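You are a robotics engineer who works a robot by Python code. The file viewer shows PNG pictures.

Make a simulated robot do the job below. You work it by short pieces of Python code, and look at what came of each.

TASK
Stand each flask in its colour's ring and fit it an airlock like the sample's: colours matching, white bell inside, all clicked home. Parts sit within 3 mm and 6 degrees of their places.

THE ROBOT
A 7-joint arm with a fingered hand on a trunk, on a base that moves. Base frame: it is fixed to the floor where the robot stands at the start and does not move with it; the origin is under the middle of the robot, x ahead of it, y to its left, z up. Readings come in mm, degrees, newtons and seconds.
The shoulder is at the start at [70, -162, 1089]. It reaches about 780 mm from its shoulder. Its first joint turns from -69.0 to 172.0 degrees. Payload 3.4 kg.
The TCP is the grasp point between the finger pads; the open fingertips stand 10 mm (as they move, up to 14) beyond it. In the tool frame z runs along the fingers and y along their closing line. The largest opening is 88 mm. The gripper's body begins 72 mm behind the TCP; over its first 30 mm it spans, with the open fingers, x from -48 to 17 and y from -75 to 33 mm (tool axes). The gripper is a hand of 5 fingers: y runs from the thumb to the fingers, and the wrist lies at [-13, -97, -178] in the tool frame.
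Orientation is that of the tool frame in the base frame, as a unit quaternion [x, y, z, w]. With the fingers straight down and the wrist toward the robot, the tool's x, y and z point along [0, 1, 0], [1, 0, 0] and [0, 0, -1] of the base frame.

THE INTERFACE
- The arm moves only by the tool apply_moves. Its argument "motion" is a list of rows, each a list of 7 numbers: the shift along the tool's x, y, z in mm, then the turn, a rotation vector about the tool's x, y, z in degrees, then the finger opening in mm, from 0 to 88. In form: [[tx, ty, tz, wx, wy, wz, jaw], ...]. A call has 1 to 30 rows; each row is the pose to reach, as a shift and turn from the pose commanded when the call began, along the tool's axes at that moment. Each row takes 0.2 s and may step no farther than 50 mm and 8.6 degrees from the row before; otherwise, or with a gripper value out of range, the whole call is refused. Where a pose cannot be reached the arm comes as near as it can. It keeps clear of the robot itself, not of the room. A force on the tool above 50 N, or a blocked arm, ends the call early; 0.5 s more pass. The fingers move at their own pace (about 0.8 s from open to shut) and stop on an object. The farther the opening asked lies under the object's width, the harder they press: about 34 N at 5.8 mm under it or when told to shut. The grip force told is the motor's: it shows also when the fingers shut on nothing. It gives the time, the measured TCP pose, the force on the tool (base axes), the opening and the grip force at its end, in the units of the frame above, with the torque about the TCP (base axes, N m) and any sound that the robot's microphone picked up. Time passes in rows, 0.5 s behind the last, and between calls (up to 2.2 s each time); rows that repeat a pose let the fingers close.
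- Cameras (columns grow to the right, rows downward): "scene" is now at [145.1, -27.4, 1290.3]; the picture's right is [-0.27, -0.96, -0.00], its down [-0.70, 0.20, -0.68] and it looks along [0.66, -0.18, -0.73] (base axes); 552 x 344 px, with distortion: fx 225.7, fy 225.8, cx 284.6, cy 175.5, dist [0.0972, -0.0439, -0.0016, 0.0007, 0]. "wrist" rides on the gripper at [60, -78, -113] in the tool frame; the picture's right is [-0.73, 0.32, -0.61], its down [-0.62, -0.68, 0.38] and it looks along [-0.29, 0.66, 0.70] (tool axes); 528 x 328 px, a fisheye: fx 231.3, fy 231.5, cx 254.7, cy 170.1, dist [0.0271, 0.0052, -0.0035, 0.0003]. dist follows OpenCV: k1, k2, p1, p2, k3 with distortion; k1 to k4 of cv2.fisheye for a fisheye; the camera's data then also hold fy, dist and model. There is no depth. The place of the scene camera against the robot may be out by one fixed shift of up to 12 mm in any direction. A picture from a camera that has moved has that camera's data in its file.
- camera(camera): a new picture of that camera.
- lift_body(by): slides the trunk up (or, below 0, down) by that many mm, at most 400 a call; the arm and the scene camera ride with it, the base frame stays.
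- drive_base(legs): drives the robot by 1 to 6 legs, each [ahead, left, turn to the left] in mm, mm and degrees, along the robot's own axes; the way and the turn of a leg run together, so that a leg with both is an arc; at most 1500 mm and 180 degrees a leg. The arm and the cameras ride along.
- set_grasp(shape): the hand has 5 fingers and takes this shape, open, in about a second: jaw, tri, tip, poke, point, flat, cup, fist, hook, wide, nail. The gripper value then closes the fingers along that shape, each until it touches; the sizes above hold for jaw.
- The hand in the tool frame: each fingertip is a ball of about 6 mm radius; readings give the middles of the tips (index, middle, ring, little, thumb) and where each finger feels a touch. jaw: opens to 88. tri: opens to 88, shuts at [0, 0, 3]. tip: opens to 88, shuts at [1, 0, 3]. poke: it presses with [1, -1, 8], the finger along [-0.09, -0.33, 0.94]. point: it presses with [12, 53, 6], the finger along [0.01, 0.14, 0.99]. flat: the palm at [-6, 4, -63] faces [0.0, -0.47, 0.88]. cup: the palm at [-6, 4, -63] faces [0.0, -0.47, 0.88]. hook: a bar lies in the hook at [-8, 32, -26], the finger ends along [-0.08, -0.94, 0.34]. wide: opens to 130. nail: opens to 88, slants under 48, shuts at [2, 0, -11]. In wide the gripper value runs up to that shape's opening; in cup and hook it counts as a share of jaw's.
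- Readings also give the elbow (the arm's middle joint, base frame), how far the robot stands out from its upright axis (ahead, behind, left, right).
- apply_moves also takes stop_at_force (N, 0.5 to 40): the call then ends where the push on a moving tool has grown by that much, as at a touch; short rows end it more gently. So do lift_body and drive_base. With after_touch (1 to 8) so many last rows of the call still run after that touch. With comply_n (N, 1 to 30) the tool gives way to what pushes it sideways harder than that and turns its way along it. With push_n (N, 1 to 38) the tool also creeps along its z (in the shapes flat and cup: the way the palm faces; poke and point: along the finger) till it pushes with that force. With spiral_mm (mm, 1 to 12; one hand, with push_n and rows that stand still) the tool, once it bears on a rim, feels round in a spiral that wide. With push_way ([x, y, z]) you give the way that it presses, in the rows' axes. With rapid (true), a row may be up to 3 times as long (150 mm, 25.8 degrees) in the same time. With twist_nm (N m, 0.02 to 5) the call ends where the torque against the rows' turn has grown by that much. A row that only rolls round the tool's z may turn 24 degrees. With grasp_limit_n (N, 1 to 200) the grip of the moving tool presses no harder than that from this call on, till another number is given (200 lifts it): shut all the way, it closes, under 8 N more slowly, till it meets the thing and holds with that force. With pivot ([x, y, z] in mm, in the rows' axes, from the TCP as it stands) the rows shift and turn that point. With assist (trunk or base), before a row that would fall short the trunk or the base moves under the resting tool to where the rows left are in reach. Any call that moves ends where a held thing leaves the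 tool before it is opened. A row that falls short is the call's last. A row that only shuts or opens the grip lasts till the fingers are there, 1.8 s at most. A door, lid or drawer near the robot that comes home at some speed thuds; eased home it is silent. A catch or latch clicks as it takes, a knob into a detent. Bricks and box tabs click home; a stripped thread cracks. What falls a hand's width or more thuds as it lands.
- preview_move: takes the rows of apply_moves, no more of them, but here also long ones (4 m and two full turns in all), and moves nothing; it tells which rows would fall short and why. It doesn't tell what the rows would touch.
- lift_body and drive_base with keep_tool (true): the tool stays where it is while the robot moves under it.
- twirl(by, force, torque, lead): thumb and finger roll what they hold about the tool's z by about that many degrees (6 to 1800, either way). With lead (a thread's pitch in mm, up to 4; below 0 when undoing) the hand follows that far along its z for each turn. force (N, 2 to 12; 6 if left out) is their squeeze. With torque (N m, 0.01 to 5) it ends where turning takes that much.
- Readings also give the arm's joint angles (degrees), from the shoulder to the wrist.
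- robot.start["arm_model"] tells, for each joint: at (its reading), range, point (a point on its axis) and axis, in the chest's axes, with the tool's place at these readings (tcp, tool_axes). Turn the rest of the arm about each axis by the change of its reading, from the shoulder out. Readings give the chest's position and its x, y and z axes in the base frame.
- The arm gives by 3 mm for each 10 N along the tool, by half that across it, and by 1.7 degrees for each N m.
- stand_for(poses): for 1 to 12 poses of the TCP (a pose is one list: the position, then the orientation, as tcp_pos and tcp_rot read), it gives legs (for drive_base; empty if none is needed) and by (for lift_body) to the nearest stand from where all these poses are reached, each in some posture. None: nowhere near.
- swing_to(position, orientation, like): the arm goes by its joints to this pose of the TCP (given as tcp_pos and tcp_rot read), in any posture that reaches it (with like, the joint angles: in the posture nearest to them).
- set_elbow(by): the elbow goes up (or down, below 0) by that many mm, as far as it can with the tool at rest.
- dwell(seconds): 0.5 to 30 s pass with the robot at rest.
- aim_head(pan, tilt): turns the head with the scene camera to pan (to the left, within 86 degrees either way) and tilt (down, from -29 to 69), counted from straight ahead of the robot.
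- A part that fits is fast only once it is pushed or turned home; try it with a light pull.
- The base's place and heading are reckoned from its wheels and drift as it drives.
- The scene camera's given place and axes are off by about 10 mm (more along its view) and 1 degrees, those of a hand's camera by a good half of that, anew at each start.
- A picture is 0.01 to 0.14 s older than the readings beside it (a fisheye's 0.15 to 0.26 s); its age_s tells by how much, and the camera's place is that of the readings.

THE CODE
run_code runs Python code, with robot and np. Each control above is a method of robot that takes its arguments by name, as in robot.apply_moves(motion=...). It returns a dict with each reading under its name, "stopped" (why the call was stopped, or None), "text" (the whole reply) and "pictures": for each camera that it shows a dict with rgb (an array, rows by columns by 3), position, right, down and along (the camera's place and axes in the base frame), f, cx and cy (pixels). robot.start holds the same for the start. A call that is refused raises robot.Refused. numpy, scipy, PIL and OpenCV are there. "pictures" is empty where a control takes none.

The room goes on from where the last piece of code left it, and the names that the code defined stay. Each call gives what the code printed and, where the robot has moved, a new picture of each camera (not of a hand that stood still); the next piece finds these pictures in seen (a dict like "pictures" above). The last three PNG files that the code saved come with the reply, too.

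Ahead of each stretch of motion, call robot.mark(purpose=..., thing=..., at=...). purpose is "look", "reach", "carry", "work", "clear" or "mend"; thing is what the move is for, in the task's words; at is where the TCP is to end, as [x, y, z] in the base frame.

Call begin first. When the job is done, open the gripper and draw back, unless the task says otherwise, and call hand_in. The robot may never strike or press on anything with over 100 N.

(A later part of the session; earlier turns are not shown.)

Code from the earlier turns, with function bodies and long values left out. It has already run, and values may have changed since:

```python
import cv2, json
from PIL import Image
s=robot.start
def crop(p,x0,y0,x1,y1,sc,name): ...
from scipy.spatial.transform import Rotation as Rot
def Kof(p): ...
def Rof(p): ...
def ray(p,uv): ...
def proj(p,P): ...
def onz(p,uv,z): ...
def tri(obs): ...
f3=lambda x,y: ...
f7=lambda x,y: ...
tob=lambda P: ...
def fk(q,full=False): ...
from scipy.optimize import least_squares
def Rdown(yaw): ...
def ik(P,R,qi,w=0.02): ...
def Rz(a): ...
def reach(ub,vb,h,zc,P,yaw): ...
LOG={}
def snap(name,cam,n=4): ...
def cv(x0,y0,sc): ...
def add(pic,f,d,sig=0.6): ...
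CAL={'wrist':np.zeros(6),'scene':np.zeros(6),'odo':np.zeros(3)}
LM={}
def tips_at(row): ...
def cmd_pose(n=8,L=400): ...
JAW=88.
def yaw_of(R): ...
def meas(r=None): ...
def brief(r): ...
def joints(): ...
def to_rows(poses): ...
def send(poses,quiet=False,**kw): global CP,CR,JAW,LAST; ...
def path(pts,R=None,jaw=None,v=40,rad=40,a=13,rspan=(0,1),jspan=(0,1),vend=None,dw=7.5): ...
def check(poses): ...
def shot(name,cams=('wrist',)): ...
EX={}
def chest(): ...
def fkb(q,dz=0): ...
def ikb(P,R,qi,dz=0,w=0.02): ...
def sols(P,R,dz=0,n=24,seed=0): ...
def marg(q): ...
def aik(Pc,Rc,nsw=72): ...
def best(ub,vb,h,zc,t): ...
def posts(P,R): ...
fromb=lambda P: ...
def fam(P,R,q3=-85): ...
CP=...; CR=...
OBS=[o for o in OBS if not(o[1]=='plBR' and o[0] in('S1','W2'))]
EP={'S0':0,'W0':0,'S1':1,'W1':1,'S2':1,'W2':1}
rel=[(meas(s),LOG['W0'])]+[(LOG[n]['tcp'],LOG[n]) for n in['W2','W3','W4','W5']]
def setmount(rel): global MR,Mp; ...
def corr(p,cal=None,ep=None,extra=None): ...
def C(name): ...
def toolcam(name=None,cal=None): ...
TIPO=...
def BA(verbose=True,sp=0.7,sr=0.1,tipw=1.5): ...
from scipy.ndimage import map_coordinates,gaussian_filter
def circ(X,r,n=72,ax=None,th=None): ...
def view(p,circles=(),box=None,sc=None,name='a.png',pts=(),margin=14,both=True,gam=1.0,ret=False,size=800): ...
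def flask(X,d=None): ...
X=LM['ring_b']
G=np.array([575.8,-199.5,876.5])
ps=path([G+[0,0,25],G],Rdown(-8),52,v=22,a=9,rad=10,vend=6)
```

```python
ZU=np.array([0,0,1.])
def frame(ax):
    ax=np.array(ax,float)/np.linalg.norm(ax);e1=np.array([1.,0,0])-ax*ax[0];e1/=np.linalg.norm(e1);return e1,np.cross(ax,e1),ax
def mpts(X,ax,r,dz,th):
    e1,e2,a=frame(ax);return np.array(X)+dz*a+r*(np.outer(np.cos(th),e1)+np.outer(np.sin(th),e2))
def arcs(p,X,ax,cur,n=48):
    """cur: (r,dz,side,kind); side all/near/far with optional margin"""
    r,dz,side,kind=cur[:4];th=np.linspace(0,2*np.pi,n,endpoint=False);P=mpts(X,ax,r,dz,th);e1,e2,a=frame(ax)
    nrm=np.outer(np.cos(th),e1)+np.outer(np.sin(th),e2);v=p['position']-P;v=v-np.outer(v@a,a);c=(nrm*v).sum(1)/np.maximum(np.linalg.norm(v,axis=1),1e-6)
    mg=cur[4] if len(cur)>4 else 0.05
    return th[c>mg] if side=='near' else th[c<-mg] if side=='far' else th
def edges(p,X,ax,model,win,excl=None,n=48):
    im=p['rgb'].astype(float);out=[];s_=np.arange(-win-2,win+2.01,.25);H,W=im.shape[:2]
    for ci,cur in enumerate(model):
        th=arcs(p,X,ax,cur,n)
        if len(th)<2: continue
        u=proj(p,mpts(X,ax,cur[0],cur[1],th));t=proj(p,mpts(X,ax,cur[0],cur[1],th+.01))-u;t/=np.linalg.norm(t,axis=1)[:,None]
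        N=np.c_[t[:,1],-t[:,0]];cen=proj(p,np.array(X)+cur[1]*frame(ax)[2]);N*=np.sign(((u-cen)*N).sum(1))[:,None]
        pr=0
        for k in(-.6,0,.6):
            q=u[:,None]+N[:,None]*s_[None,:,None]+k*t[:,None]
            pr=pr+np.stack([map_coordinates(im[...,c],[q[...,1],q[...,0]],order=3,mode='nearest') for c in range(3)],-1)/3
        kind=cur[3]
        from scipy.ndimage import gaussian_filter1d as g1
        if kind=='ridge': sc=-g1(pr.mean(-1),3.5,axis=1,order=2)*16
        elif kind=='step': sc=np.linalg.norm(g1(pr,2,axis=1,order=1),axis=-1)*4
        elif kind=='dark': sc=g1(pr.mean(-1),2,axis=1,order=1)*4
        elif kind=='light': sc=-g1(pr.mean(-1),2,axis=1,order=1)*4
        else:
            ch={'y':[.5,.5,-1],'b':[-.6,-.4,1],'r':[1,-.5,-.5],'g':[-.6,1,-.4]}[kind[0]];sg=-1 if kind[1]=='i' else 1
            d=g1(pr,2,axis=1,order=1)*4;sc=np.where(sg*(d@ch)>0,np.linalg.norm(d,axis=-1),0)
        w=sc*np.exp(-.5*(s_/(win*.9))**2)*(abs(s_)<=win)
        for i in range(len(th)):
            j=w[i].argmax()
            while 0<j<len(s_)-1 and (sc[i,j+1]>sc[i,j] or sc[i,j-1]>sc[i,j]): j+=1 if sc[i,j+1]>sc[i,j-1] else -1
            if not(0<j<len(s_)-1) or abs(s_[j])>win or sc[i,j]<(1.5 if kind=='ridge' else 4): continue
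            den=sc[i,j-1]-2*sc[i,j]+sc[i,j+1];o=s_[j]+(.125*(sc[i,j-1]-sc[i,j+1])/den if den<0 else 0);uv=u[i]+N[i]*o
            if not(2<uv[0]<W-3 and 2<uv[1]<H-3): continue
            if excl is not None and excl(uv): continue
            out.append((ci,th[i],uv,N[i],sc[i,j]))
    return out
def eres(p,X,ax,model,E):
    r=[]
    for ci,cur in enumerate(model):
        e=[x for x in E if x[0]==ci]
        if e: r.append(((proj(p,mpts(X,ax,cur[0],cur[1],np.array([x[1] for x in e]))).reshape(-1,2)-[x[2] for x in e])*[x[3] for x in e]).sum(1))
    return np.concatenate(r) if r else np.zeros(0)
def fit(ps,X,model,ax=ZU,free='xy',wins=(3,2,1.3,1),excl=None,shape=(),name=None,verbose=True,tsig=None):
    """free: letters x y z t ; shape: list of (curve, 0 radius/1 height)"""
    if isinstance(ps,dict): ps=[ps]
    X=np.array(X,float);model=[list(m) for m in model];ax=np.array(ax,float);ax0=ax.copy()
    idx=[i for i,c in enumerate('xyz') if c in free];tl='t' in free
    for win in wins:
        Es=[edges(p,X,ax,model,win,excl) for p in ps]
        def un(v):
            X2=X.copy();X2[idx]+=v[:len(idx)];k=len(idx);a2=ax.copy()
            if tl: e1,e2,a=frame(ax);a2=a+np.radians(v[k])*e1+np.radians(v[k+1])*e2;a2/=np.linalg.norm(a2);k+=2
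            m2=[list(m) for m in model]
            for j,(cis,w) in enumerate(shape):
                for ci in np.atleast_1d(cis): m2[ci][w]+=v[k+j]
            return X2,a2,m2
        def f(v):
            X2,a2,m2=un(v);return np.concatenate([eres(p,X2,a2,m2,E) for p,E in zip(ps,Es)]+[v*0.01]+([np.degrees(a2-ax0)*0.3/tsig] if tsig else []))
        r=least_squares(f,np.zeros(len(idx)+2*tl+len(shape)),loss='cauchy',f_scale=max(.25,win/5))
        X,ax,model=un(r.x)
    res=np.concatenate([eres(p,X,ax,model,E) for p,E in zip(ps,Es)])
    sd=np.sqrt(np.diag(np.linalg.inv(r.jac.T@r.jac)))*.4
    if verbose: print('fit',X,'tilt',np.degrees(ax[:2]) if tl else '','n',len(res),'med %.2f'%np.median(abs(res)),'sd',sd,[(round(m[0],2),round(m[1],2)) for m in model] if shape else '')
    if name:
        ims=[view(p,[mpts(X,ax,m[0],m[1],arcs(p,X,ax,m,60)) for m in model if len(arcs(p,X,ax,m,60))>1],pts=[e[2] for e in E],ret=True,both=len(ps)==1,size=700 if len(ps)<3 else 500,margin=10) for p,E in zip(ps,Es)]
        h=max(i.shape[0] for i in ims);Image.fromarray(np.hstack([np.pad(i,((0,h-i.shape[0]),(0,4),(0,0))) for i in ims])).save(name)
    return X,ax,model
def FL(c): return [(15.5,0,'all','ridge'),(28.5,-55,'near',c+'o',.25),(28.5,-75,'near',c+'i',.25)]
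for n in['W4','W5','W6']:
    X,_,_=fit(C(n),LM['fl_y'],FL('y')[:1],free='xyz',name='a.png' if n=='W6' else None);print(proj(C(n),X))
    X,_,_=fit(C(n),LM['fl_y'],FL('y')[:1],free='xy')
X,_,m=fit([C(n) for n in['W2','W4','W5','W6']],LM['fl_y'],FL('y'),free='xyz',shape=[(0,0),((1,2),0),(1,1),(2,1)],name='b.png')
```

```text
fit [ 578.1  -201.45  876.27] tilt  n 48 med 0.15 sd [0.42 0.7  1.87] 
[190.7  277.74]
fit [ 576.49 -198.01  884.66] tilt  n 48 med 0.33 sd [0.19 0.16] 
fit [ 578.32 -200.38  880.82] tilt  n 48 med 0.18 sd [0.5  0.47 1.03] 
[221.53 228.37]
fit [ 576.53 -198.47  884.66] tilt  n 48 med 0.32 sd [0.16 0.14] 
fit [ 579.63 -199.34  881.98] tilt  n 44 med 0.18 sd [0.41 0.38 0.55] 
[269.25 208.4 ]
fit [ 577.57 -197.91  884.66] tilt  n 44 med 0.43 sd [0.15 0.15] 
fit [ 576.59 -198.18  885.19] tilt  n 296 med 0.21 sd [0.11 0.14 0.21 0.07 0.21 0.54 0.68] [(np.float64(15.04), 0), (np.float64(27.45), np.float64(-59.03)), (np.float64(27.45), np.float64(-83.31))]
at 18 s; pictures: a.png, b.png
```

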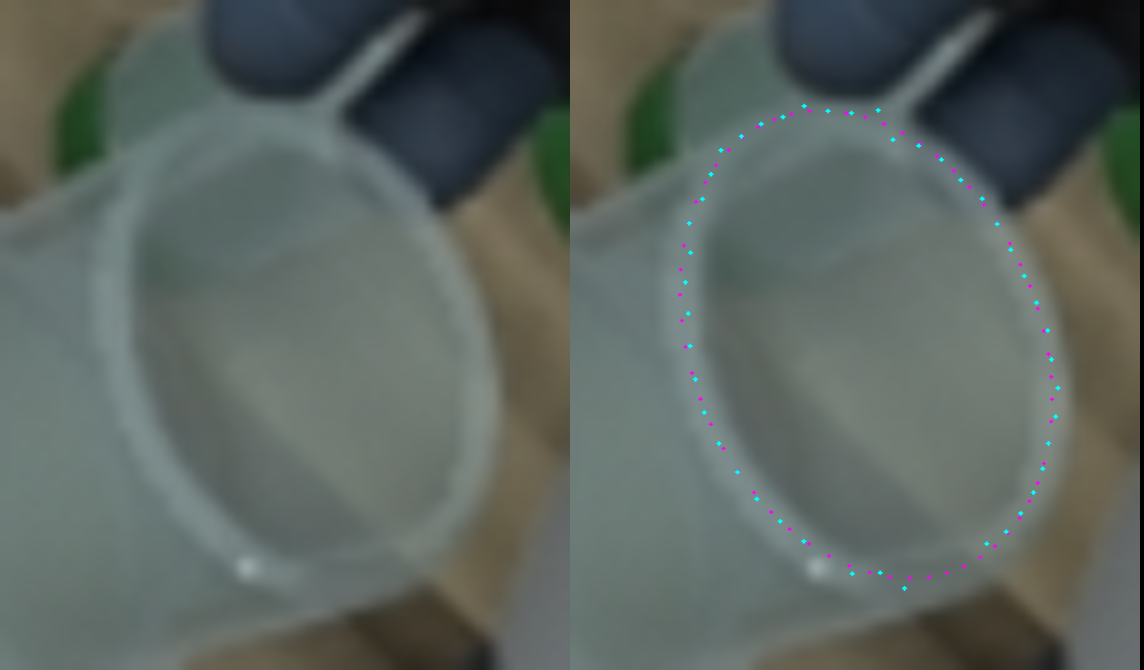

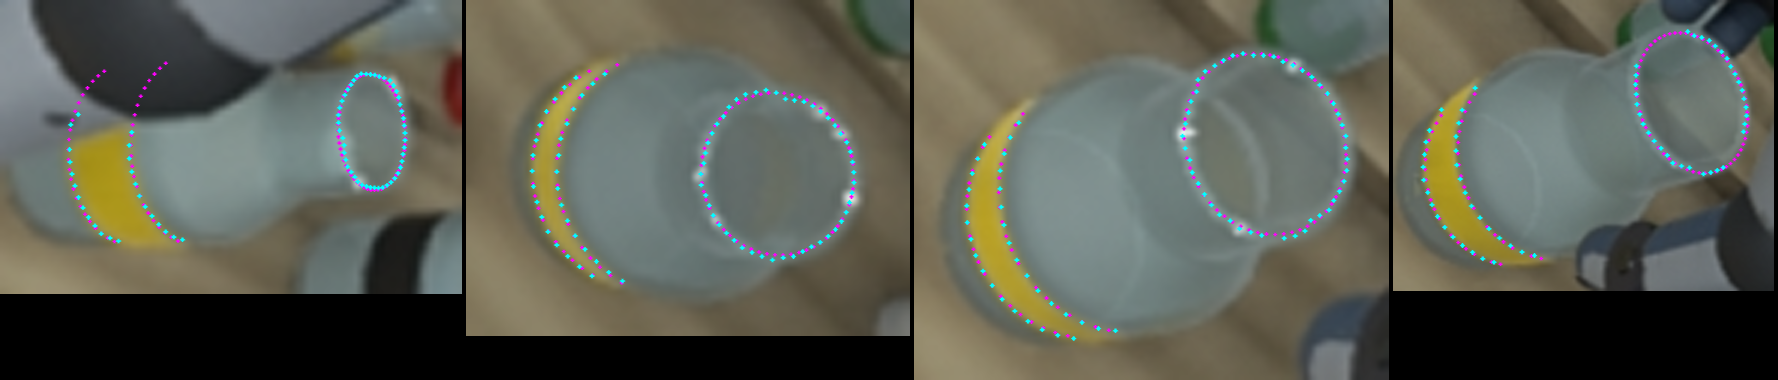

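```python
def FL(c): return [(15.04,0,'all','ridge'),(27.45,-59,'near',c+'o',.25),(27.45,-83.3,'near',c+'i',.25)]
def camtool(name):
    p=LOG[name];R=Rof(p).T@MR;return p['position']-R@Mp,R
def intool(name,X):
    P,R=camtool(name);return R.T@(np.array(X)-P)
X6,a6,_=fit(C('W6'),[577,-198,885.2],FL('y'),free='xy');print('in tool',intool('W6',X6),camtool('W6')[0])
X6,a6,_=fit(C('W6'),[577,-198,885.2],FL('y'),free='xyzt');print('in tool',intool('W6',X6))
G=CP+[0.8,1.2,0]
send([(G,CR,46),(G,CR,15)],grasp_limit_n=20);joints();shot('7')
X7,a7,_=fit(C('W7'),[577,-198,885.2],FL('y'),free='xy',name='a.png');print('in tool',intool('W7',X7),camtool('W7')[0])
X7,a7,_=fit(C('W7'),[577,-198,885.2],FL('y'),free='xyzt');print('in tool',intool('W7',X7))
```

```text
fit [ 577.1  -197.27  885.2 ] tilt  n 77 med 0.22 sd [0.13 0.1 ] 
in tool [ 2.94  0.9  -8.67] [ 575.79 -200.05  876.53]
fit [ 577.24 -196.97  885.36] tilt [0.39 0.31] n 76 med 0.17 sd [0.27 0.26 0.38 0.2  0.22] 
in tool [ 3.26  1.01 -8.84]
t 19.3 stop None | P [ 575.5 -199.1  876. ] err [-1.1 -0.8 -0.5] yaw -8.0 tilt [-0.08  0.09] F [0.6, 0.0, -1.0] M [0.01, 0.01, -0.01] gap 25.1 grip 19.9
    {'touch': [[6.6, 16.8, 2.3], [-4.8, 16.8, 3.3], None, None, [-0.4, -14.7, 2.4]], "joints allow a turn about the tool's z of": [40.0, -20.0]}
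   q [69.9, 90.8, -111.5, 127.6, 14.4, -45.0, 87.7] elbow [285.2, -346.4, 1207.3] chest [204.9, 119.9, 1229.9] base [165.1, 117.5, 4.0] tips [[8.3, 20.7, 2.7], [-7.0, 19.8, 2.8], [-21.2, -6.2, -50.1], [-29.7, -7.4, -55.0], [0.6, -18.0, 1.8]]
fit [ 575.7  -197.87  885.2 ] tilt  n 75 med 0.23 sd [0.12 0.09] 
in tool [ 2.04  0.31 -9.62] [ 575.09 -199.81  875.58]
fit [ 575.94 -197.69  885.23] tilt [0.62 0.3 ] n 80 med 0.19 sd [0.32 0.3  0.38 0.24 0.23] 
in tool [ 2.25  0.53 -9.64]
at 19 s; pictures: scene, wrist, a.png
```

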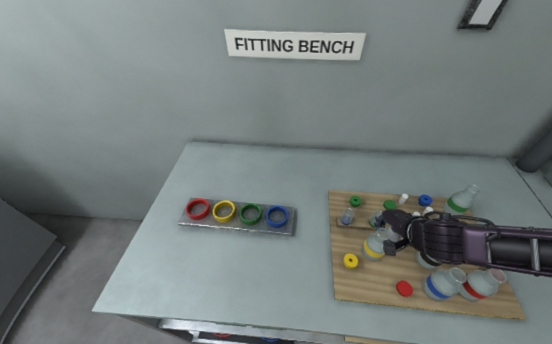

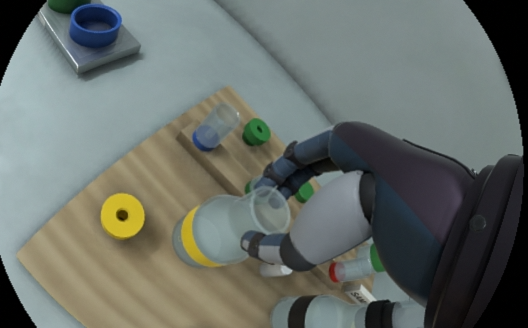

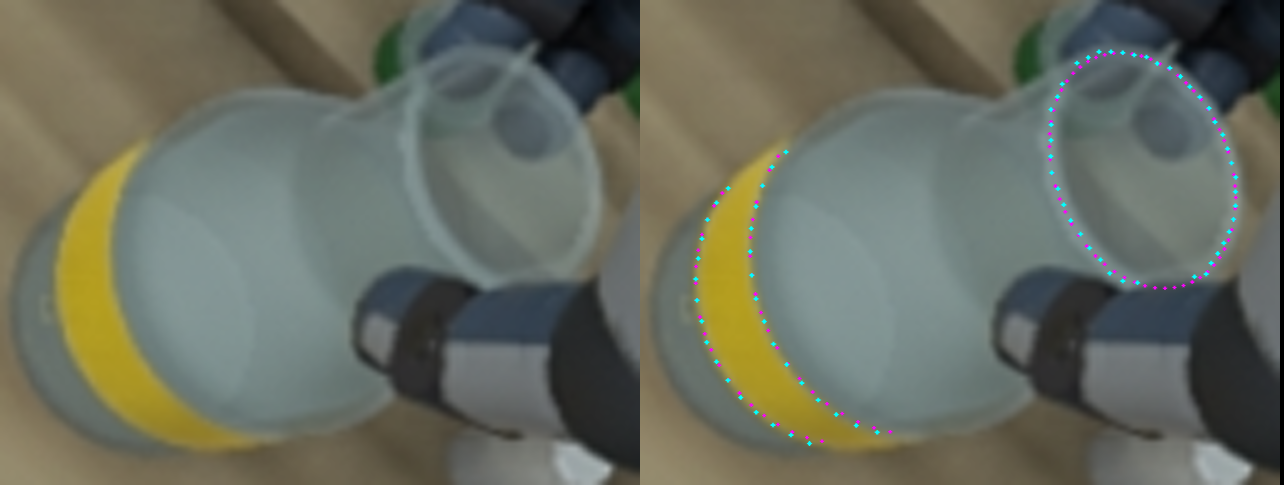

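```python
def RING(c): return [(34.8,0,'far',c+'i',-.05),(34.8,-22,'near',c+'i',.1),(29.3,0,'near',c+'o',.3)]
for c in 'bgyr':
    X,_,m=fit([C(n) for n in['W2','W3','W4']+(['W5'] if c in'bg' else [])],LM['ring_'+c],RING(c),free='xyz',shape=[((0,1),0),(1,1),(2,0)],name='b.png' if c=='y' else None)
Rr=Rdown(18);T=LM['ring_y'].copy();T[2]=931
off=Rr@[2.1,0.4,0];T-=off
robot.mark(purpose='carry',thing='yellow flask',at=[float(T[0]),float(T[1]),884])
ps=path([CP+[0,0,88],T+[0,0,32],T],Rr,15,v=40,rad=[50,28],rspan=(.1,.9),vend=8)
if check(ps):
    send(ps);joints();shot('8',('wrist','scene'))
    crop(LOG['W8'],60,100,340,328,5,'a.png')
```

```text
fit [733.83  49.77 800.83] tilt  n 248 med 0.18 sd [0.22 0.13 0.32 0.15 0.58 0.24] [(np.float64(34.11), 0), (np.float64(34.11), np.float64(-24.43)), (np.float64(30.14), 0)]
fit [759.98 131.51 801.07] tilt  n 230 med 0.25 sd [0.28 0.22 0.43 0.19 0.62 0.27] [(np.float64(33.81), 0), (np.float64(33.81), np.float64(-24.87)), (np.float64(30.96), 0)]
fit [785.35 213.38 801.33] tilt  n 194 med 0.13 sd [0.36 0.27 0.49 0.18 0.75 0.28] [(np.float64(33.96), 0), (np.float64(33.96), np.float64(-24.82)), (np.float64(29.94), 0)]
fit [812.43 295.47 799.3 ] tilt  n 157 med 0.19 sd [0.65 0.59 0.78 0.31 0.94 0.53] [(np.float64(33.71), 0), (np.float64(33.71), np.float64(-24.23)), (np.float64(33.09), 0)]
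18 rows: every row is in reach
t 23.4 stop None | P [790.6 210.3 929.6] err [ 3.08 -1.4  -1.4 ] yaw 18.0 tilt [-0.2  -0.28] F [-0.2, -1.0, -1.5] M [0.01, -0.02, 0.02] gap 24.1 grip 20.1
    {'touch': [[7.2, 15.5, 3.6], [-6.4, 16.0, 2.3], None, None, [0.1, -15.3, 2.0]], "joints allow a turn about the tool's z of": [60.0, -60.0]}
   q [81.9, 14.0, -99.2, 79.0, 48.2, -57.8, 66.5] elbow [554.2, -63.5, 1181.6] chest [205.9, 121.6, 1229.9] base [165.1, 117.5, 4.0] tips [[7.9, 19.1, 3.0], [-8.0, 18.6, 3.6], [-21.2, -4.2, -54.7], [-31.1, -5.1, -59.0], [0.6, -18.0, 1.8]]
at 23 s; pictures: scene, wrist, b.png, a.png
```

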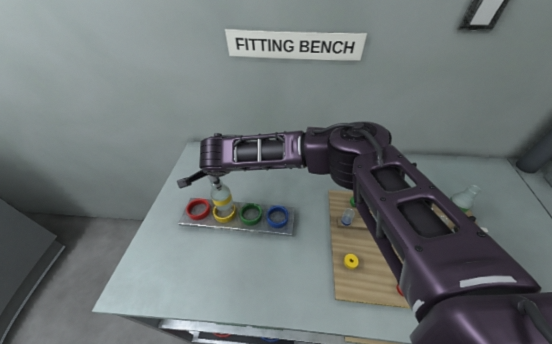

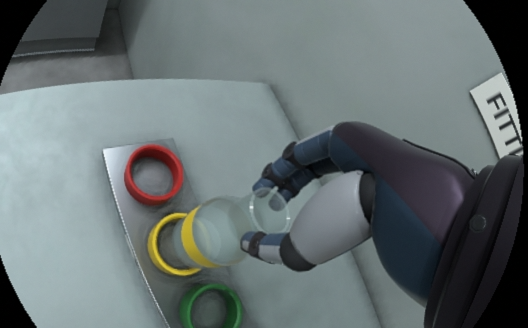

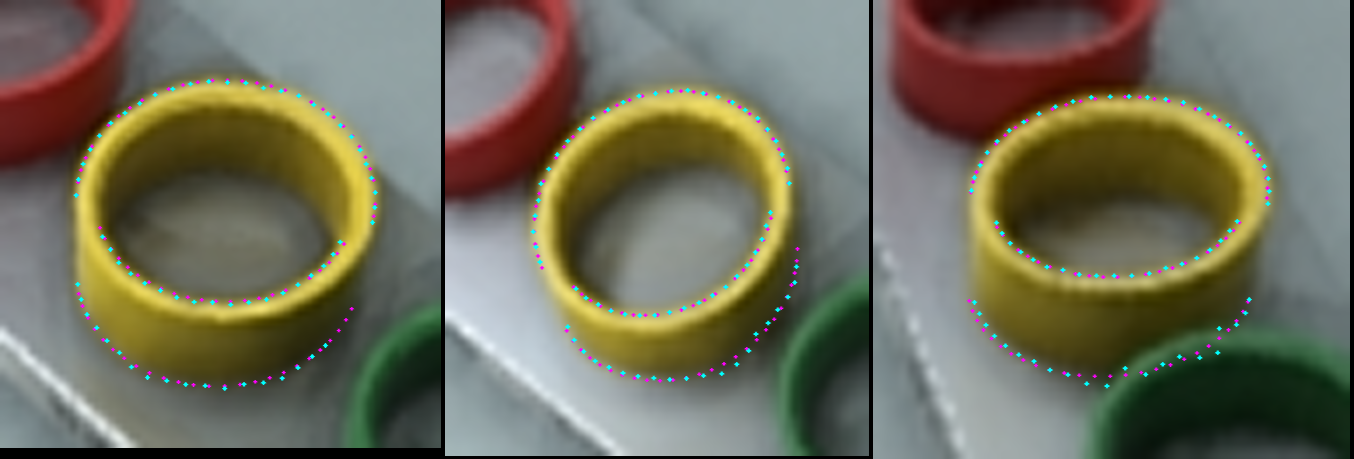

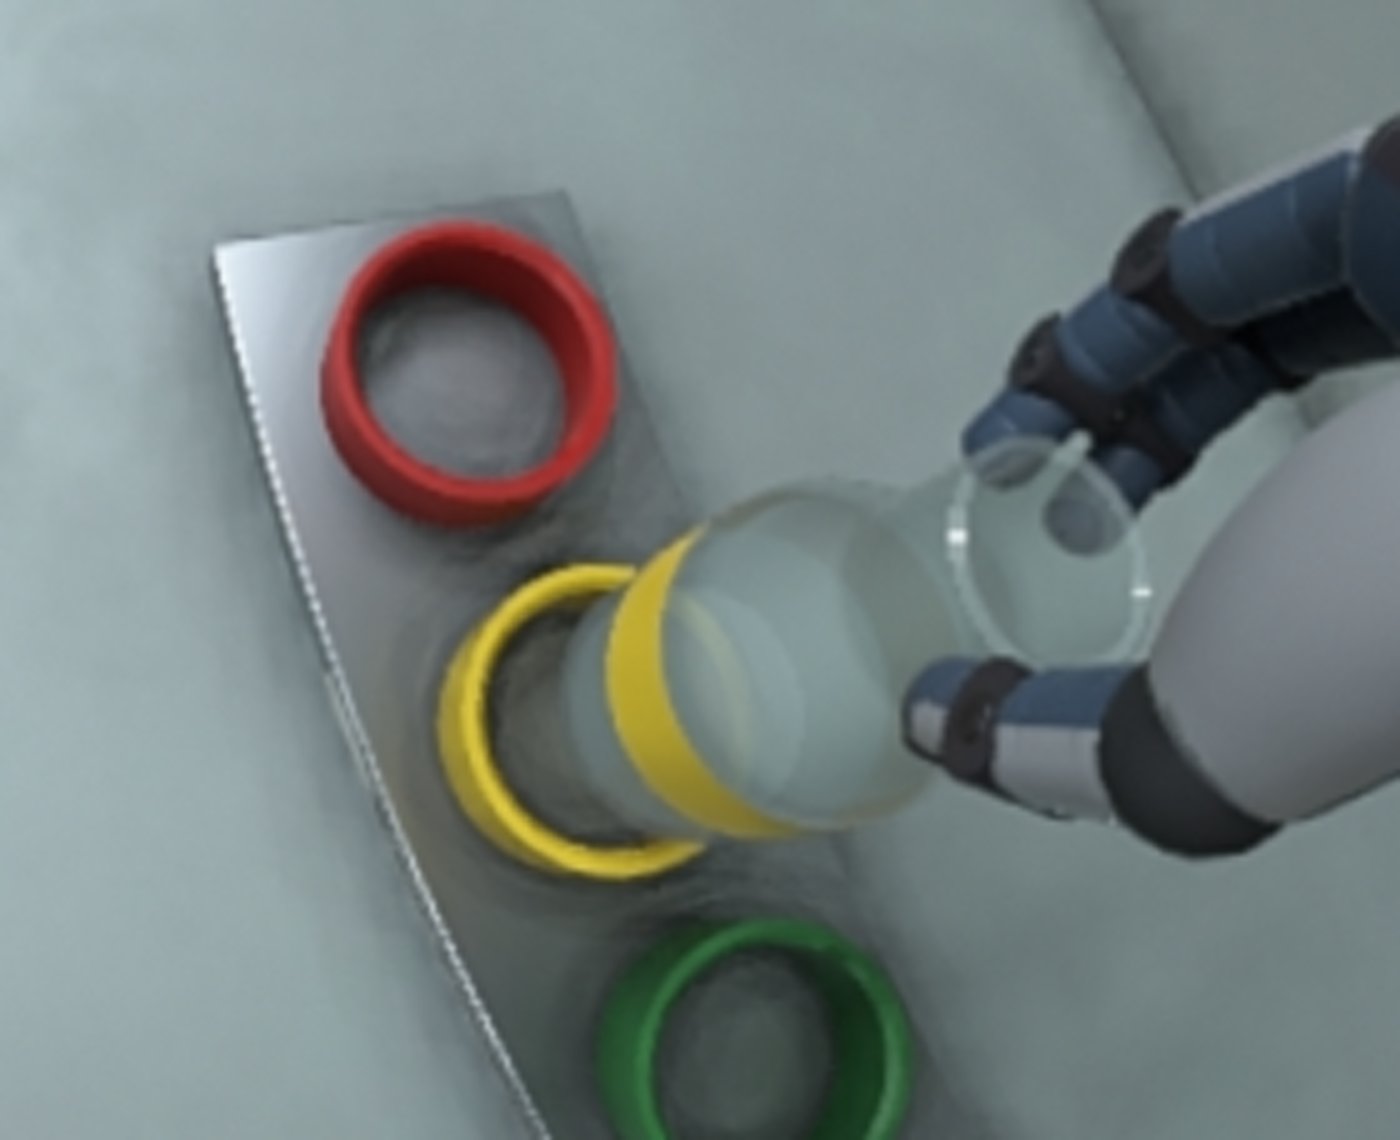

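```python
def RING(c): return [(34,0,'far',c+'i',-.05),(34,-24.5,'near',c+'i',.1),(30,0,'near',c+'o',.3),(29,-24.5,'far',c+'o',.4)]
X,_,m=fit([C(n) for n in['W8','W2','W3']],[812,295.5,801],RING('r'),free='xyz',shape=[((0,1),0),((1,3),1),(2,0),(3,0)],name='a.png')
p=C('W8');P,R=camtool('W8');print(P,CP)
Xf,af,_=fit(p,P+R@[2.1,.4,-9.6],FL('y'),free='xyzt',name='b.png');print('in tool',intool('W8',Xf),'foot',Xf-af*116)
Xf,af,_=fit(p,P+R@[2.1,.4,-9.6],FL('y'),free='xyt');print('in tool',intool('W8',Xf),'foot',Xf-af*116)
ex=lambda uv:uv[0]>187 and uv[1]<268 or uv[0]>200
for c in 'ryg':
    for fr in['xy','xyz']: X,_,_=fit(p,[*LM['ring_'+c][:2],801],RING(c)[:3],free=fr,excl=ex if c=='y' else None,wins=(4,3,2,1.3,1),name='c.png' if c=='y' else None)
```

```text
fit [812.04 296.23 798.68] tilt  n 205 med 0.17 sd [0.27 0.2  0.53 0.19 0.71 0.28 0.28] [(np.float64(34.21), 0), (np.float64(34.21), np.float64(-23.33)), (np.float64(29.46), 0), (np.float64(28.64), np.float64(-23.33))]
[789.79 209.91 928.89] [787.52 211.7  931.  ]
fit [789.64 211.76 937.47] tilt [0.59 1.1 ] n 75 med 0.16 sd [0.36 0.14 0.41 0.22 0.2 ] 
in tool [ 1.78  0.39 -8.59] foot [788.44 209.54 821.5 ]
fit [788.75 211.93 938.48] tilt [0.18 1.16] n 74 med 0.21 sd [0.14 0.12 0.16 0.19] 
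in tool [ 2.21 -0.41 -9.6 ] foot [788.38 209.57 822.51]
fit [811.2  296.06 801.  ] tilt  n 62 med 0.28 sd [0.16 0.25] 
fit [812.23 296.74 798.18] tilt  n 61 med 0.11 sd [0.3  0.22 0.7 ] 
fit [784.96 214.39 801.  ] tilt  n 41 med 0.14 sd [0.15 0.15] 
fit [785.02 214.38 800.74] tilt  n 41 med 0.15 sd [0.39 0.16 1.44] 
fit [758.39 132.93 801.  ] tilt  n 38 med 0.25 sd [0.22 0.21] 
fit [760.56 129.88 791.88] tilt  n 40 med 0.30 sd [0.53 0.55 1.29]
at 23 s; pictures: a.png, b.png, c.png
```

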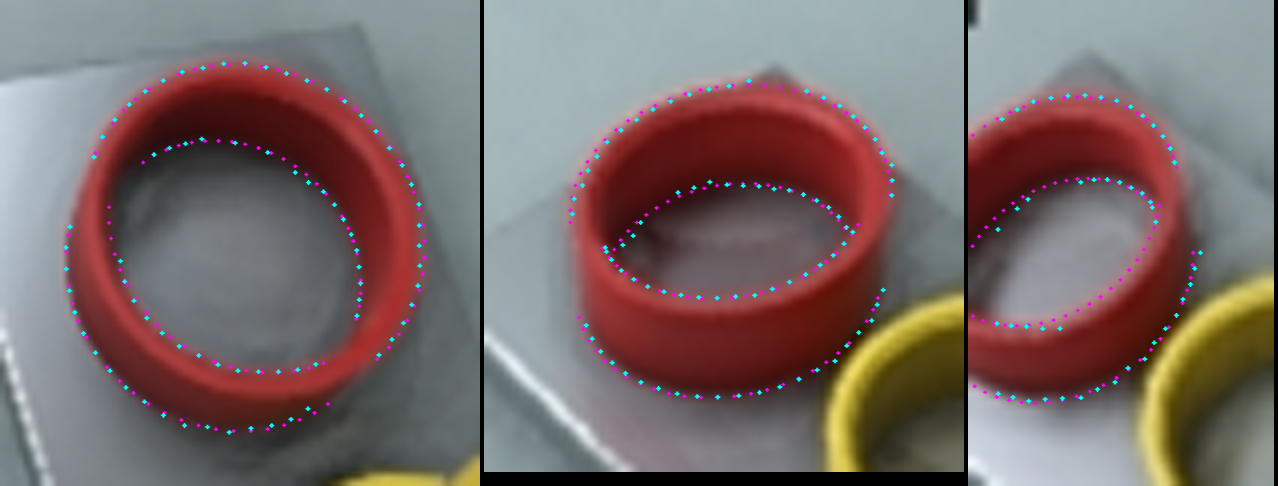

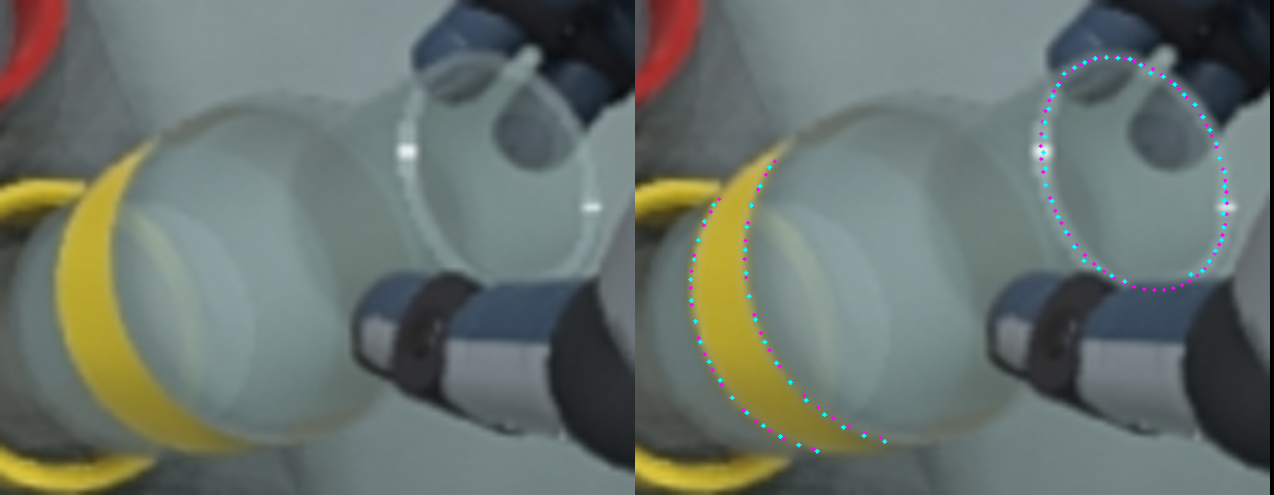

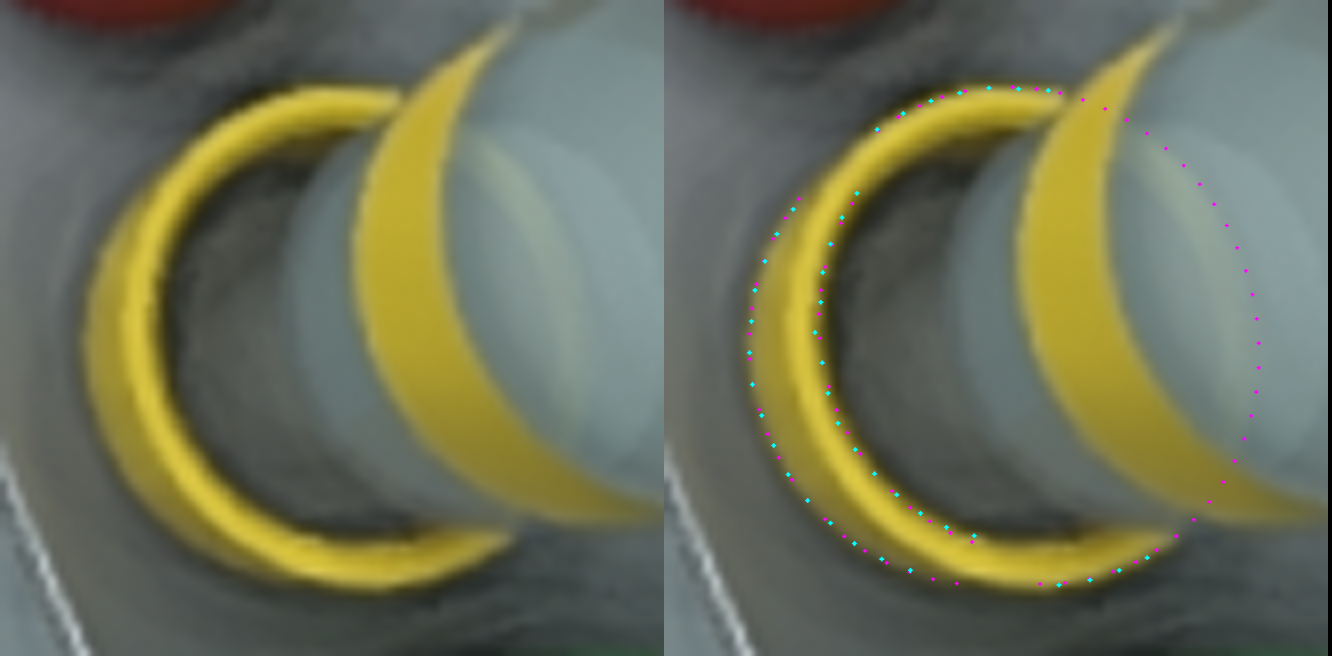

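```python
T=CP+[-3.1,4.8,-17]
send(path([T],v=10,a=6,vend=5));joints();shot('9')
p=C('W9');P,R=camtool('W9');print(P,CP)
Xf,af,_=fit(p,P+R@[2.1,.4,-9.2],FL('y'),free='xyzt',name='b.png');print('in tool',intool('W9',Xf),'foot',Xf-af*116)
ex=lambda uv:uv[0]>187 and uv[1]<268 or uv[0]>200
for c in 'ry':
    for fr in['xy']: X,_,_=fit(p,[*LM['ring_'+c][:2],800],RING(c)[:3],free=fr,excl=ex if c=='y' else None,wins=(4,3,2,1.3,1),name='c.png' if c=='y' else None)
```

```text
t 25.4 stop None | P [783.9 215.  915.1] err [-0.52 -1.5   1.1 ] yaw 18.0 tilt [-0.2  -0.28] F [-0.5, -0.1, -1.4] M [0.0, -0.01, 0.01] gap 24.1 grip 19.8
    {'touch': [[6.1, 16.9, 3.4], [-4.6, 17.1, 2.7], None, None, [1.4, -15.6, 1.7]], "joints allow a turn about the tool's z of": [60.0, -60.0]}
   q [80.1, 12.9, -99.5, 78.2, 46.0, -57.5, 67.8] elbow [546.4, -57.5, 1168.9] chest [206.0, 121.6, 1229.9] base [165.1, 117.5, 4.0] tips [[7.4, 18.1, 3.9], [-6.9, 18.5, 3.5], [-21.2, -4.2, -54.7], [-31.1, -5.1, -59.0], [1.4, -18.5, 2.1]]
[785.57 216.39 915.84] [784.42 216.5  914.  ]
fit [785.   218.75 924.53] tilt [0.57 1.35] n 75 med 0.18 sd [0.38 0.14 0.38 0.24 0.19] 
in tool [ 2.38  0.16 -8.7 ] foot [783.85 216.01 808.57]
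fit [812.34 298.17 800.  ] tilt  n 61 med 0.16 sd [0.13 0.14] 
fit [785.74 215.27 800.  ] tilt  n 37 med 0.17 sd [0.15 0.19]
at 25 s; pictures: scene, wrist, b.png, c.png
```

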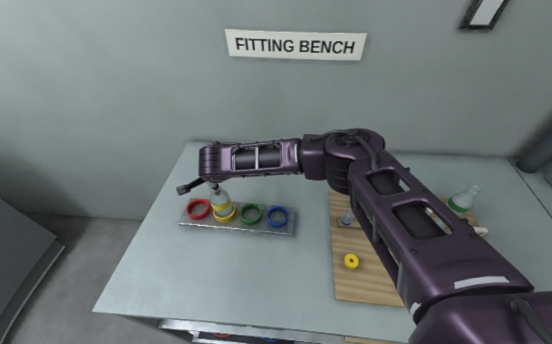

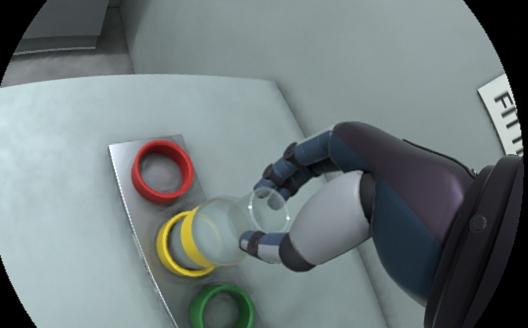

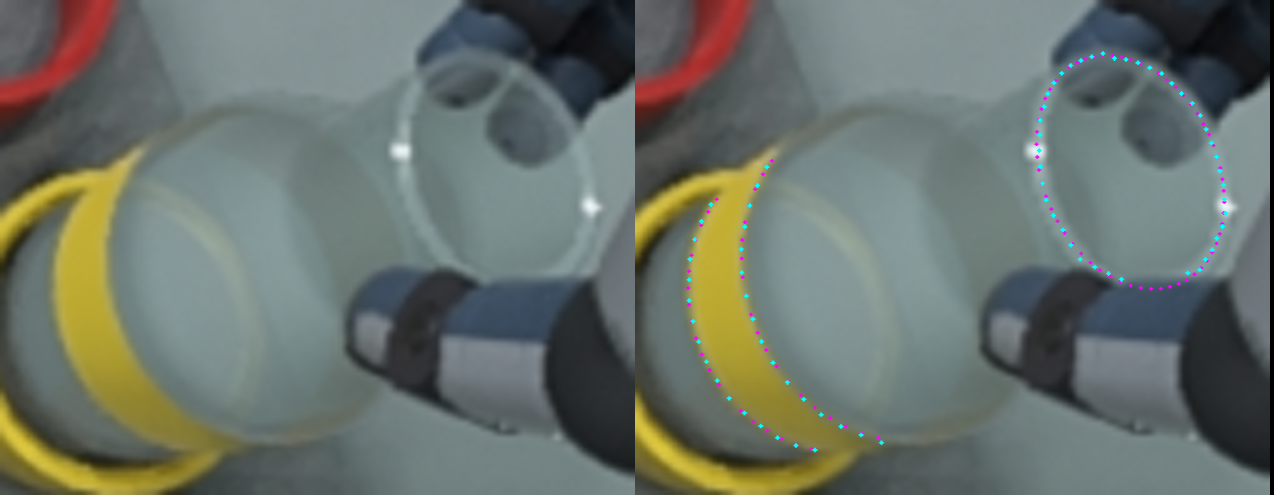

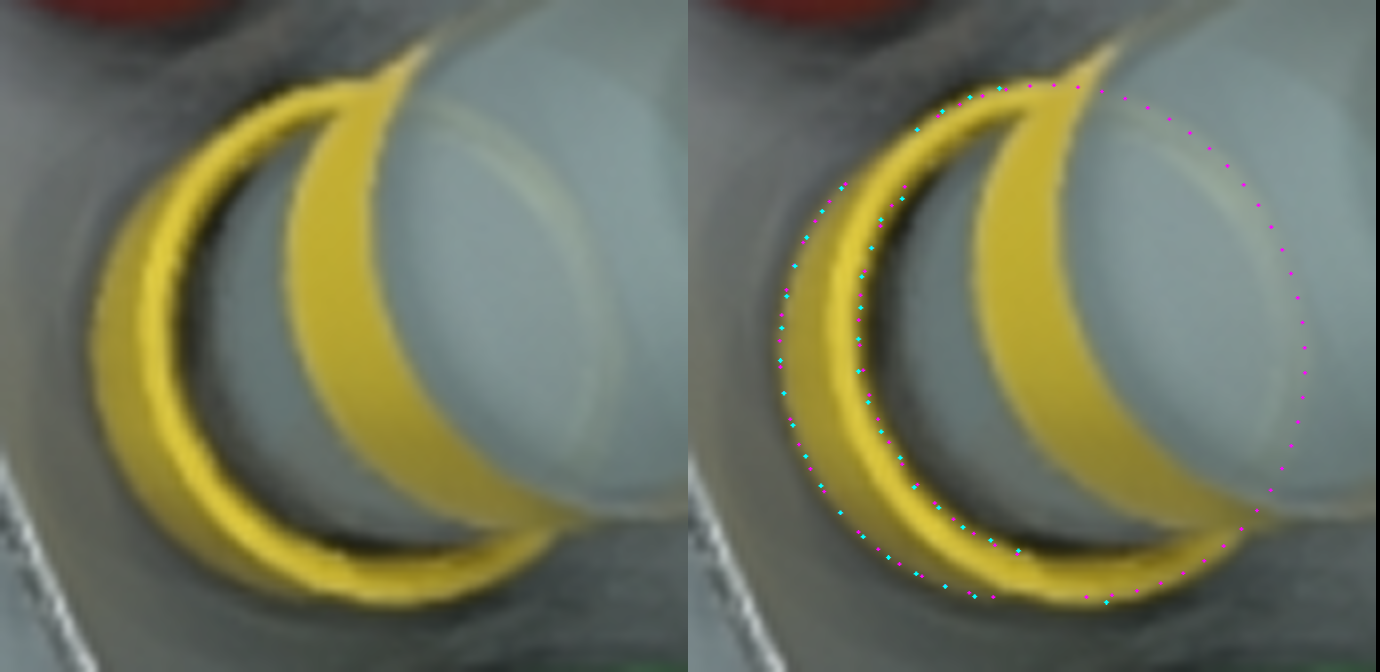

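```python
T=CP+[1.8,-.7,0]
ps=[(T+[0,0,-z],CR,15) for z in[3,8,13,18,23,27,30,33,36,39]]
send(ps,stop_at_force=4);joints();print(CP);shot('10')
crop(LOG['W10'],60,100,340,328,5,'a.png')
```

```text
t 27.8 stop stopped in row 10: the force on the tool changed by as much as was asked; the commanded pose now lies on the row's line, as far along as the tool got | P [786.2 215.7 885.5] err [-0.08 -0.05  1.54] yaw 17.8 tilt [-0.23 -0.12] F [-0.5, -0.1, 0.5] M [0.02, 0.03, 0.02] gap 23.8 grip 20.4
    {'touch': [[5.8, 15.9, 2.5], [-6.3, 16.1, 2.9], None, None, [0.3, -15.2, 2.0]], "joints allow a turn about the tool's z of": [50.0, -20.0], 'stopped in row 10': "the force on the tool changed by as much as was asked; the commanded pose now lies on the row's line, as far along as the tool got"}
   q [77.1, 11.4, -101.1, 73.9, 43.9, -53.9, 68.3] elbow [545.6, -48.9, 1154.3] chest [205.8, 121.5, 1231.7] base [165.1, 117.5, 4.0] tips [[7.4, 18.1, 3.9], [-6.9, 18.5, 3.5], [-21.2, -4.2, -54.7], [-31.1, -5.1, -59.0], [-0.6, -19.1, 1.9]]
[786.28 215.75 883.96]
at 28 s; pictures: scene, wrist, a.png
```

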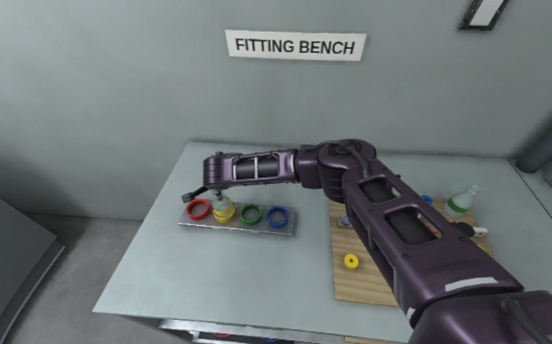

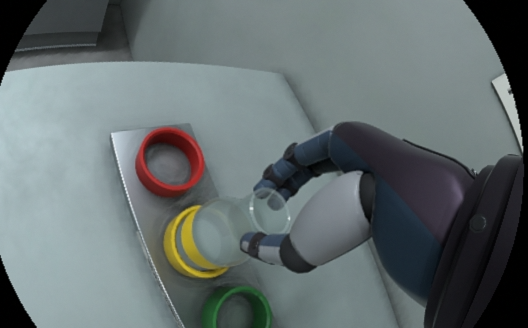

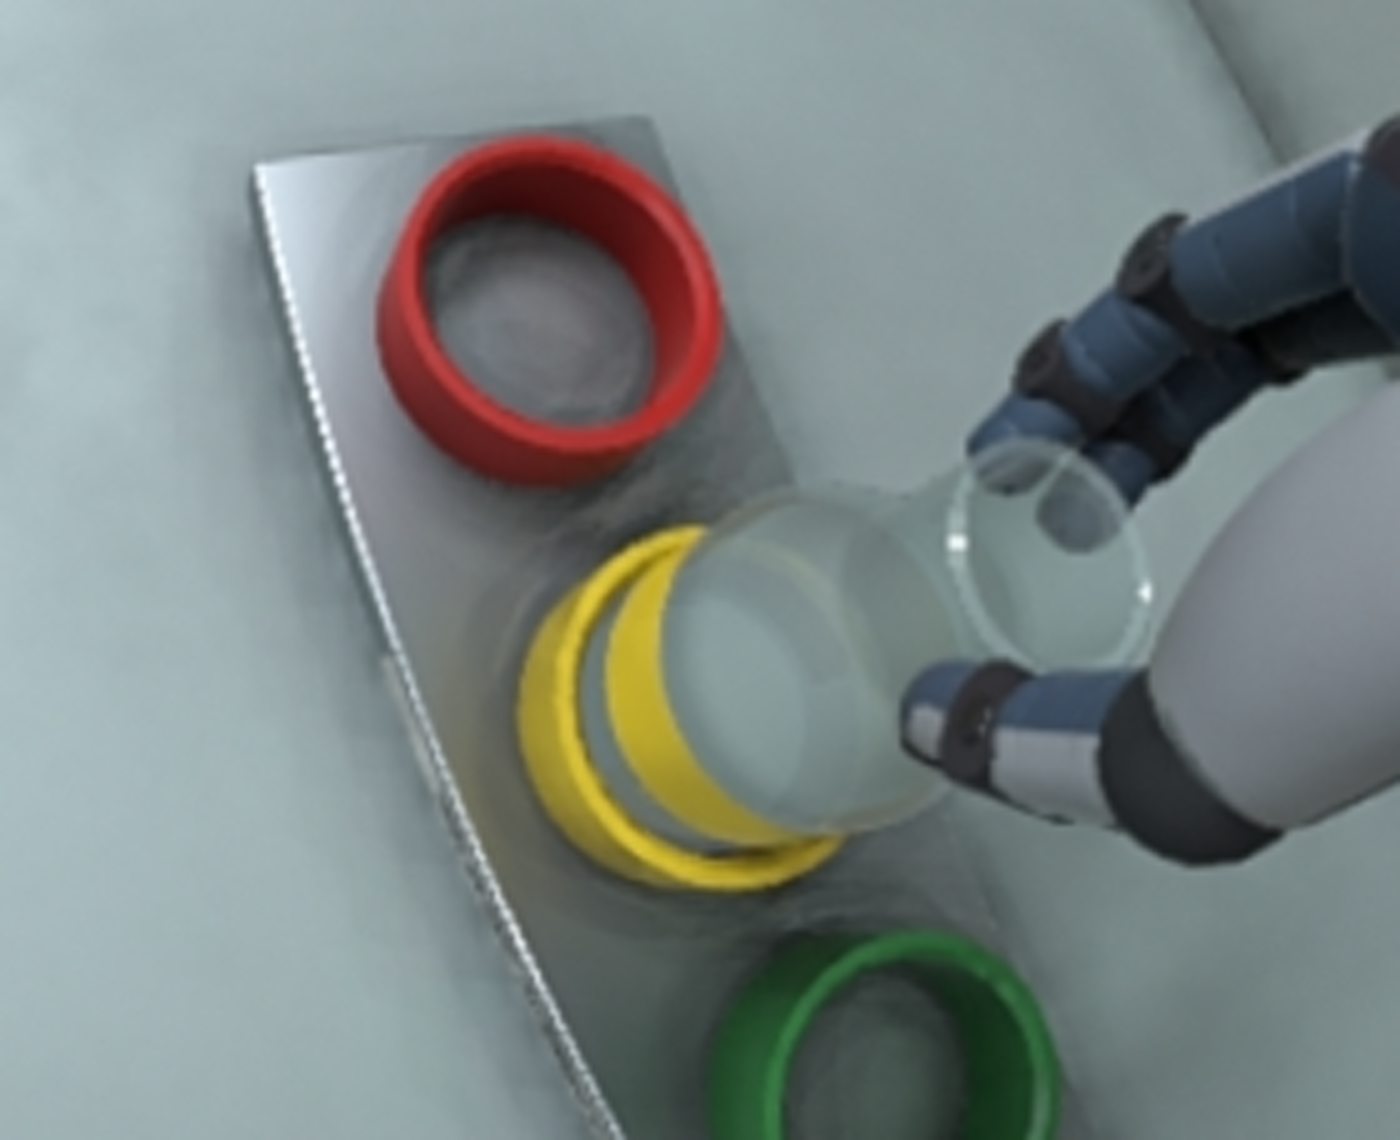

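```python
def yb(y): return Rdown(y-16.2)
def letgo(j,**kw):
    global JAW
    send([(CP,CR,j)],**kw)
def leave(j,pts,R,jaw=None,**kw):
    """open, then go along pts, in one call"""
    global JAW
    j0=JAW;JAW=j;ps=[(CP,CR,j)]+path(pts,R,jaw,**kw);JAW=j0
    return ps
Xg=np.array([658.9,-509.5,885.2]);Rg=yb(-38);H=Xg-Rg@[2,.4,0]+[0,0,45]
robot.mark(purpose='reach',thing='green flask',at=[659,-510,876])
ps=leave(52,[CP+[0,0,75],H+[0,0,30],H],Rg,54,v=48,a=15,rad=[45,28],rspan=(.08,.92),vend=10)
if check(ps):
    send(ps);joints();shot('11',('wrist','scene'))
    crop(LOG['W11'],0,0,400,328,4,'a.png')
    X,_,_=fit(C('W11'),Xg,FL('g'),free='xy',wins=(6,4,3,2,1.3,1),name='b.png')
    X,_,_=fit(C('W11'),X,FL('g'),free='xyz');print(camtool('W11')[0],CP)
```

```text
22 rows: every row is in reach
t 33.6 stop None | P [ 656.9 -510.9  931.4] err [-0.14 -0.55  1.2 ] yaw -54.3 tilt [-0.07  0.22] F [0.3, 0.0, -0.2] M [-0.01, 0.02, -0.02] gap 54.1 grip 0.1
    {"joints allow a turn about the tool's z of": [40.0, -10.0]}
   q [78.9, 83.1, -102.5, 62.2, 68.5, -40.2, 55.5] elbow [329.7, -337.4, 1206.8] chest [204.7, 118.9, 1229.6] base [165.1, 117.5, 4.0] tips [[7.3, 32.9, 4.0], [-6.6, 33.1, 2.8], [-21.0, -6.8, -46.5], [-30.8, -7.5, -52.5], [-0.2, -34.2, 3.3]]
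fit [ 663.65 -512.25  885.2 ] tilt  n 75 med 0.16 sd [0.12 0.08] 
fit [ 663.65 -512.33  885.06] tilt  n 75 med 0.16 sd [0.12 0.25 0.44] 
[ 655.66 -511.18  930.47] [ 657.04 -510.35  930.2 ]
at 34 s; pictures: scene, wrist, a.png, b.png
```

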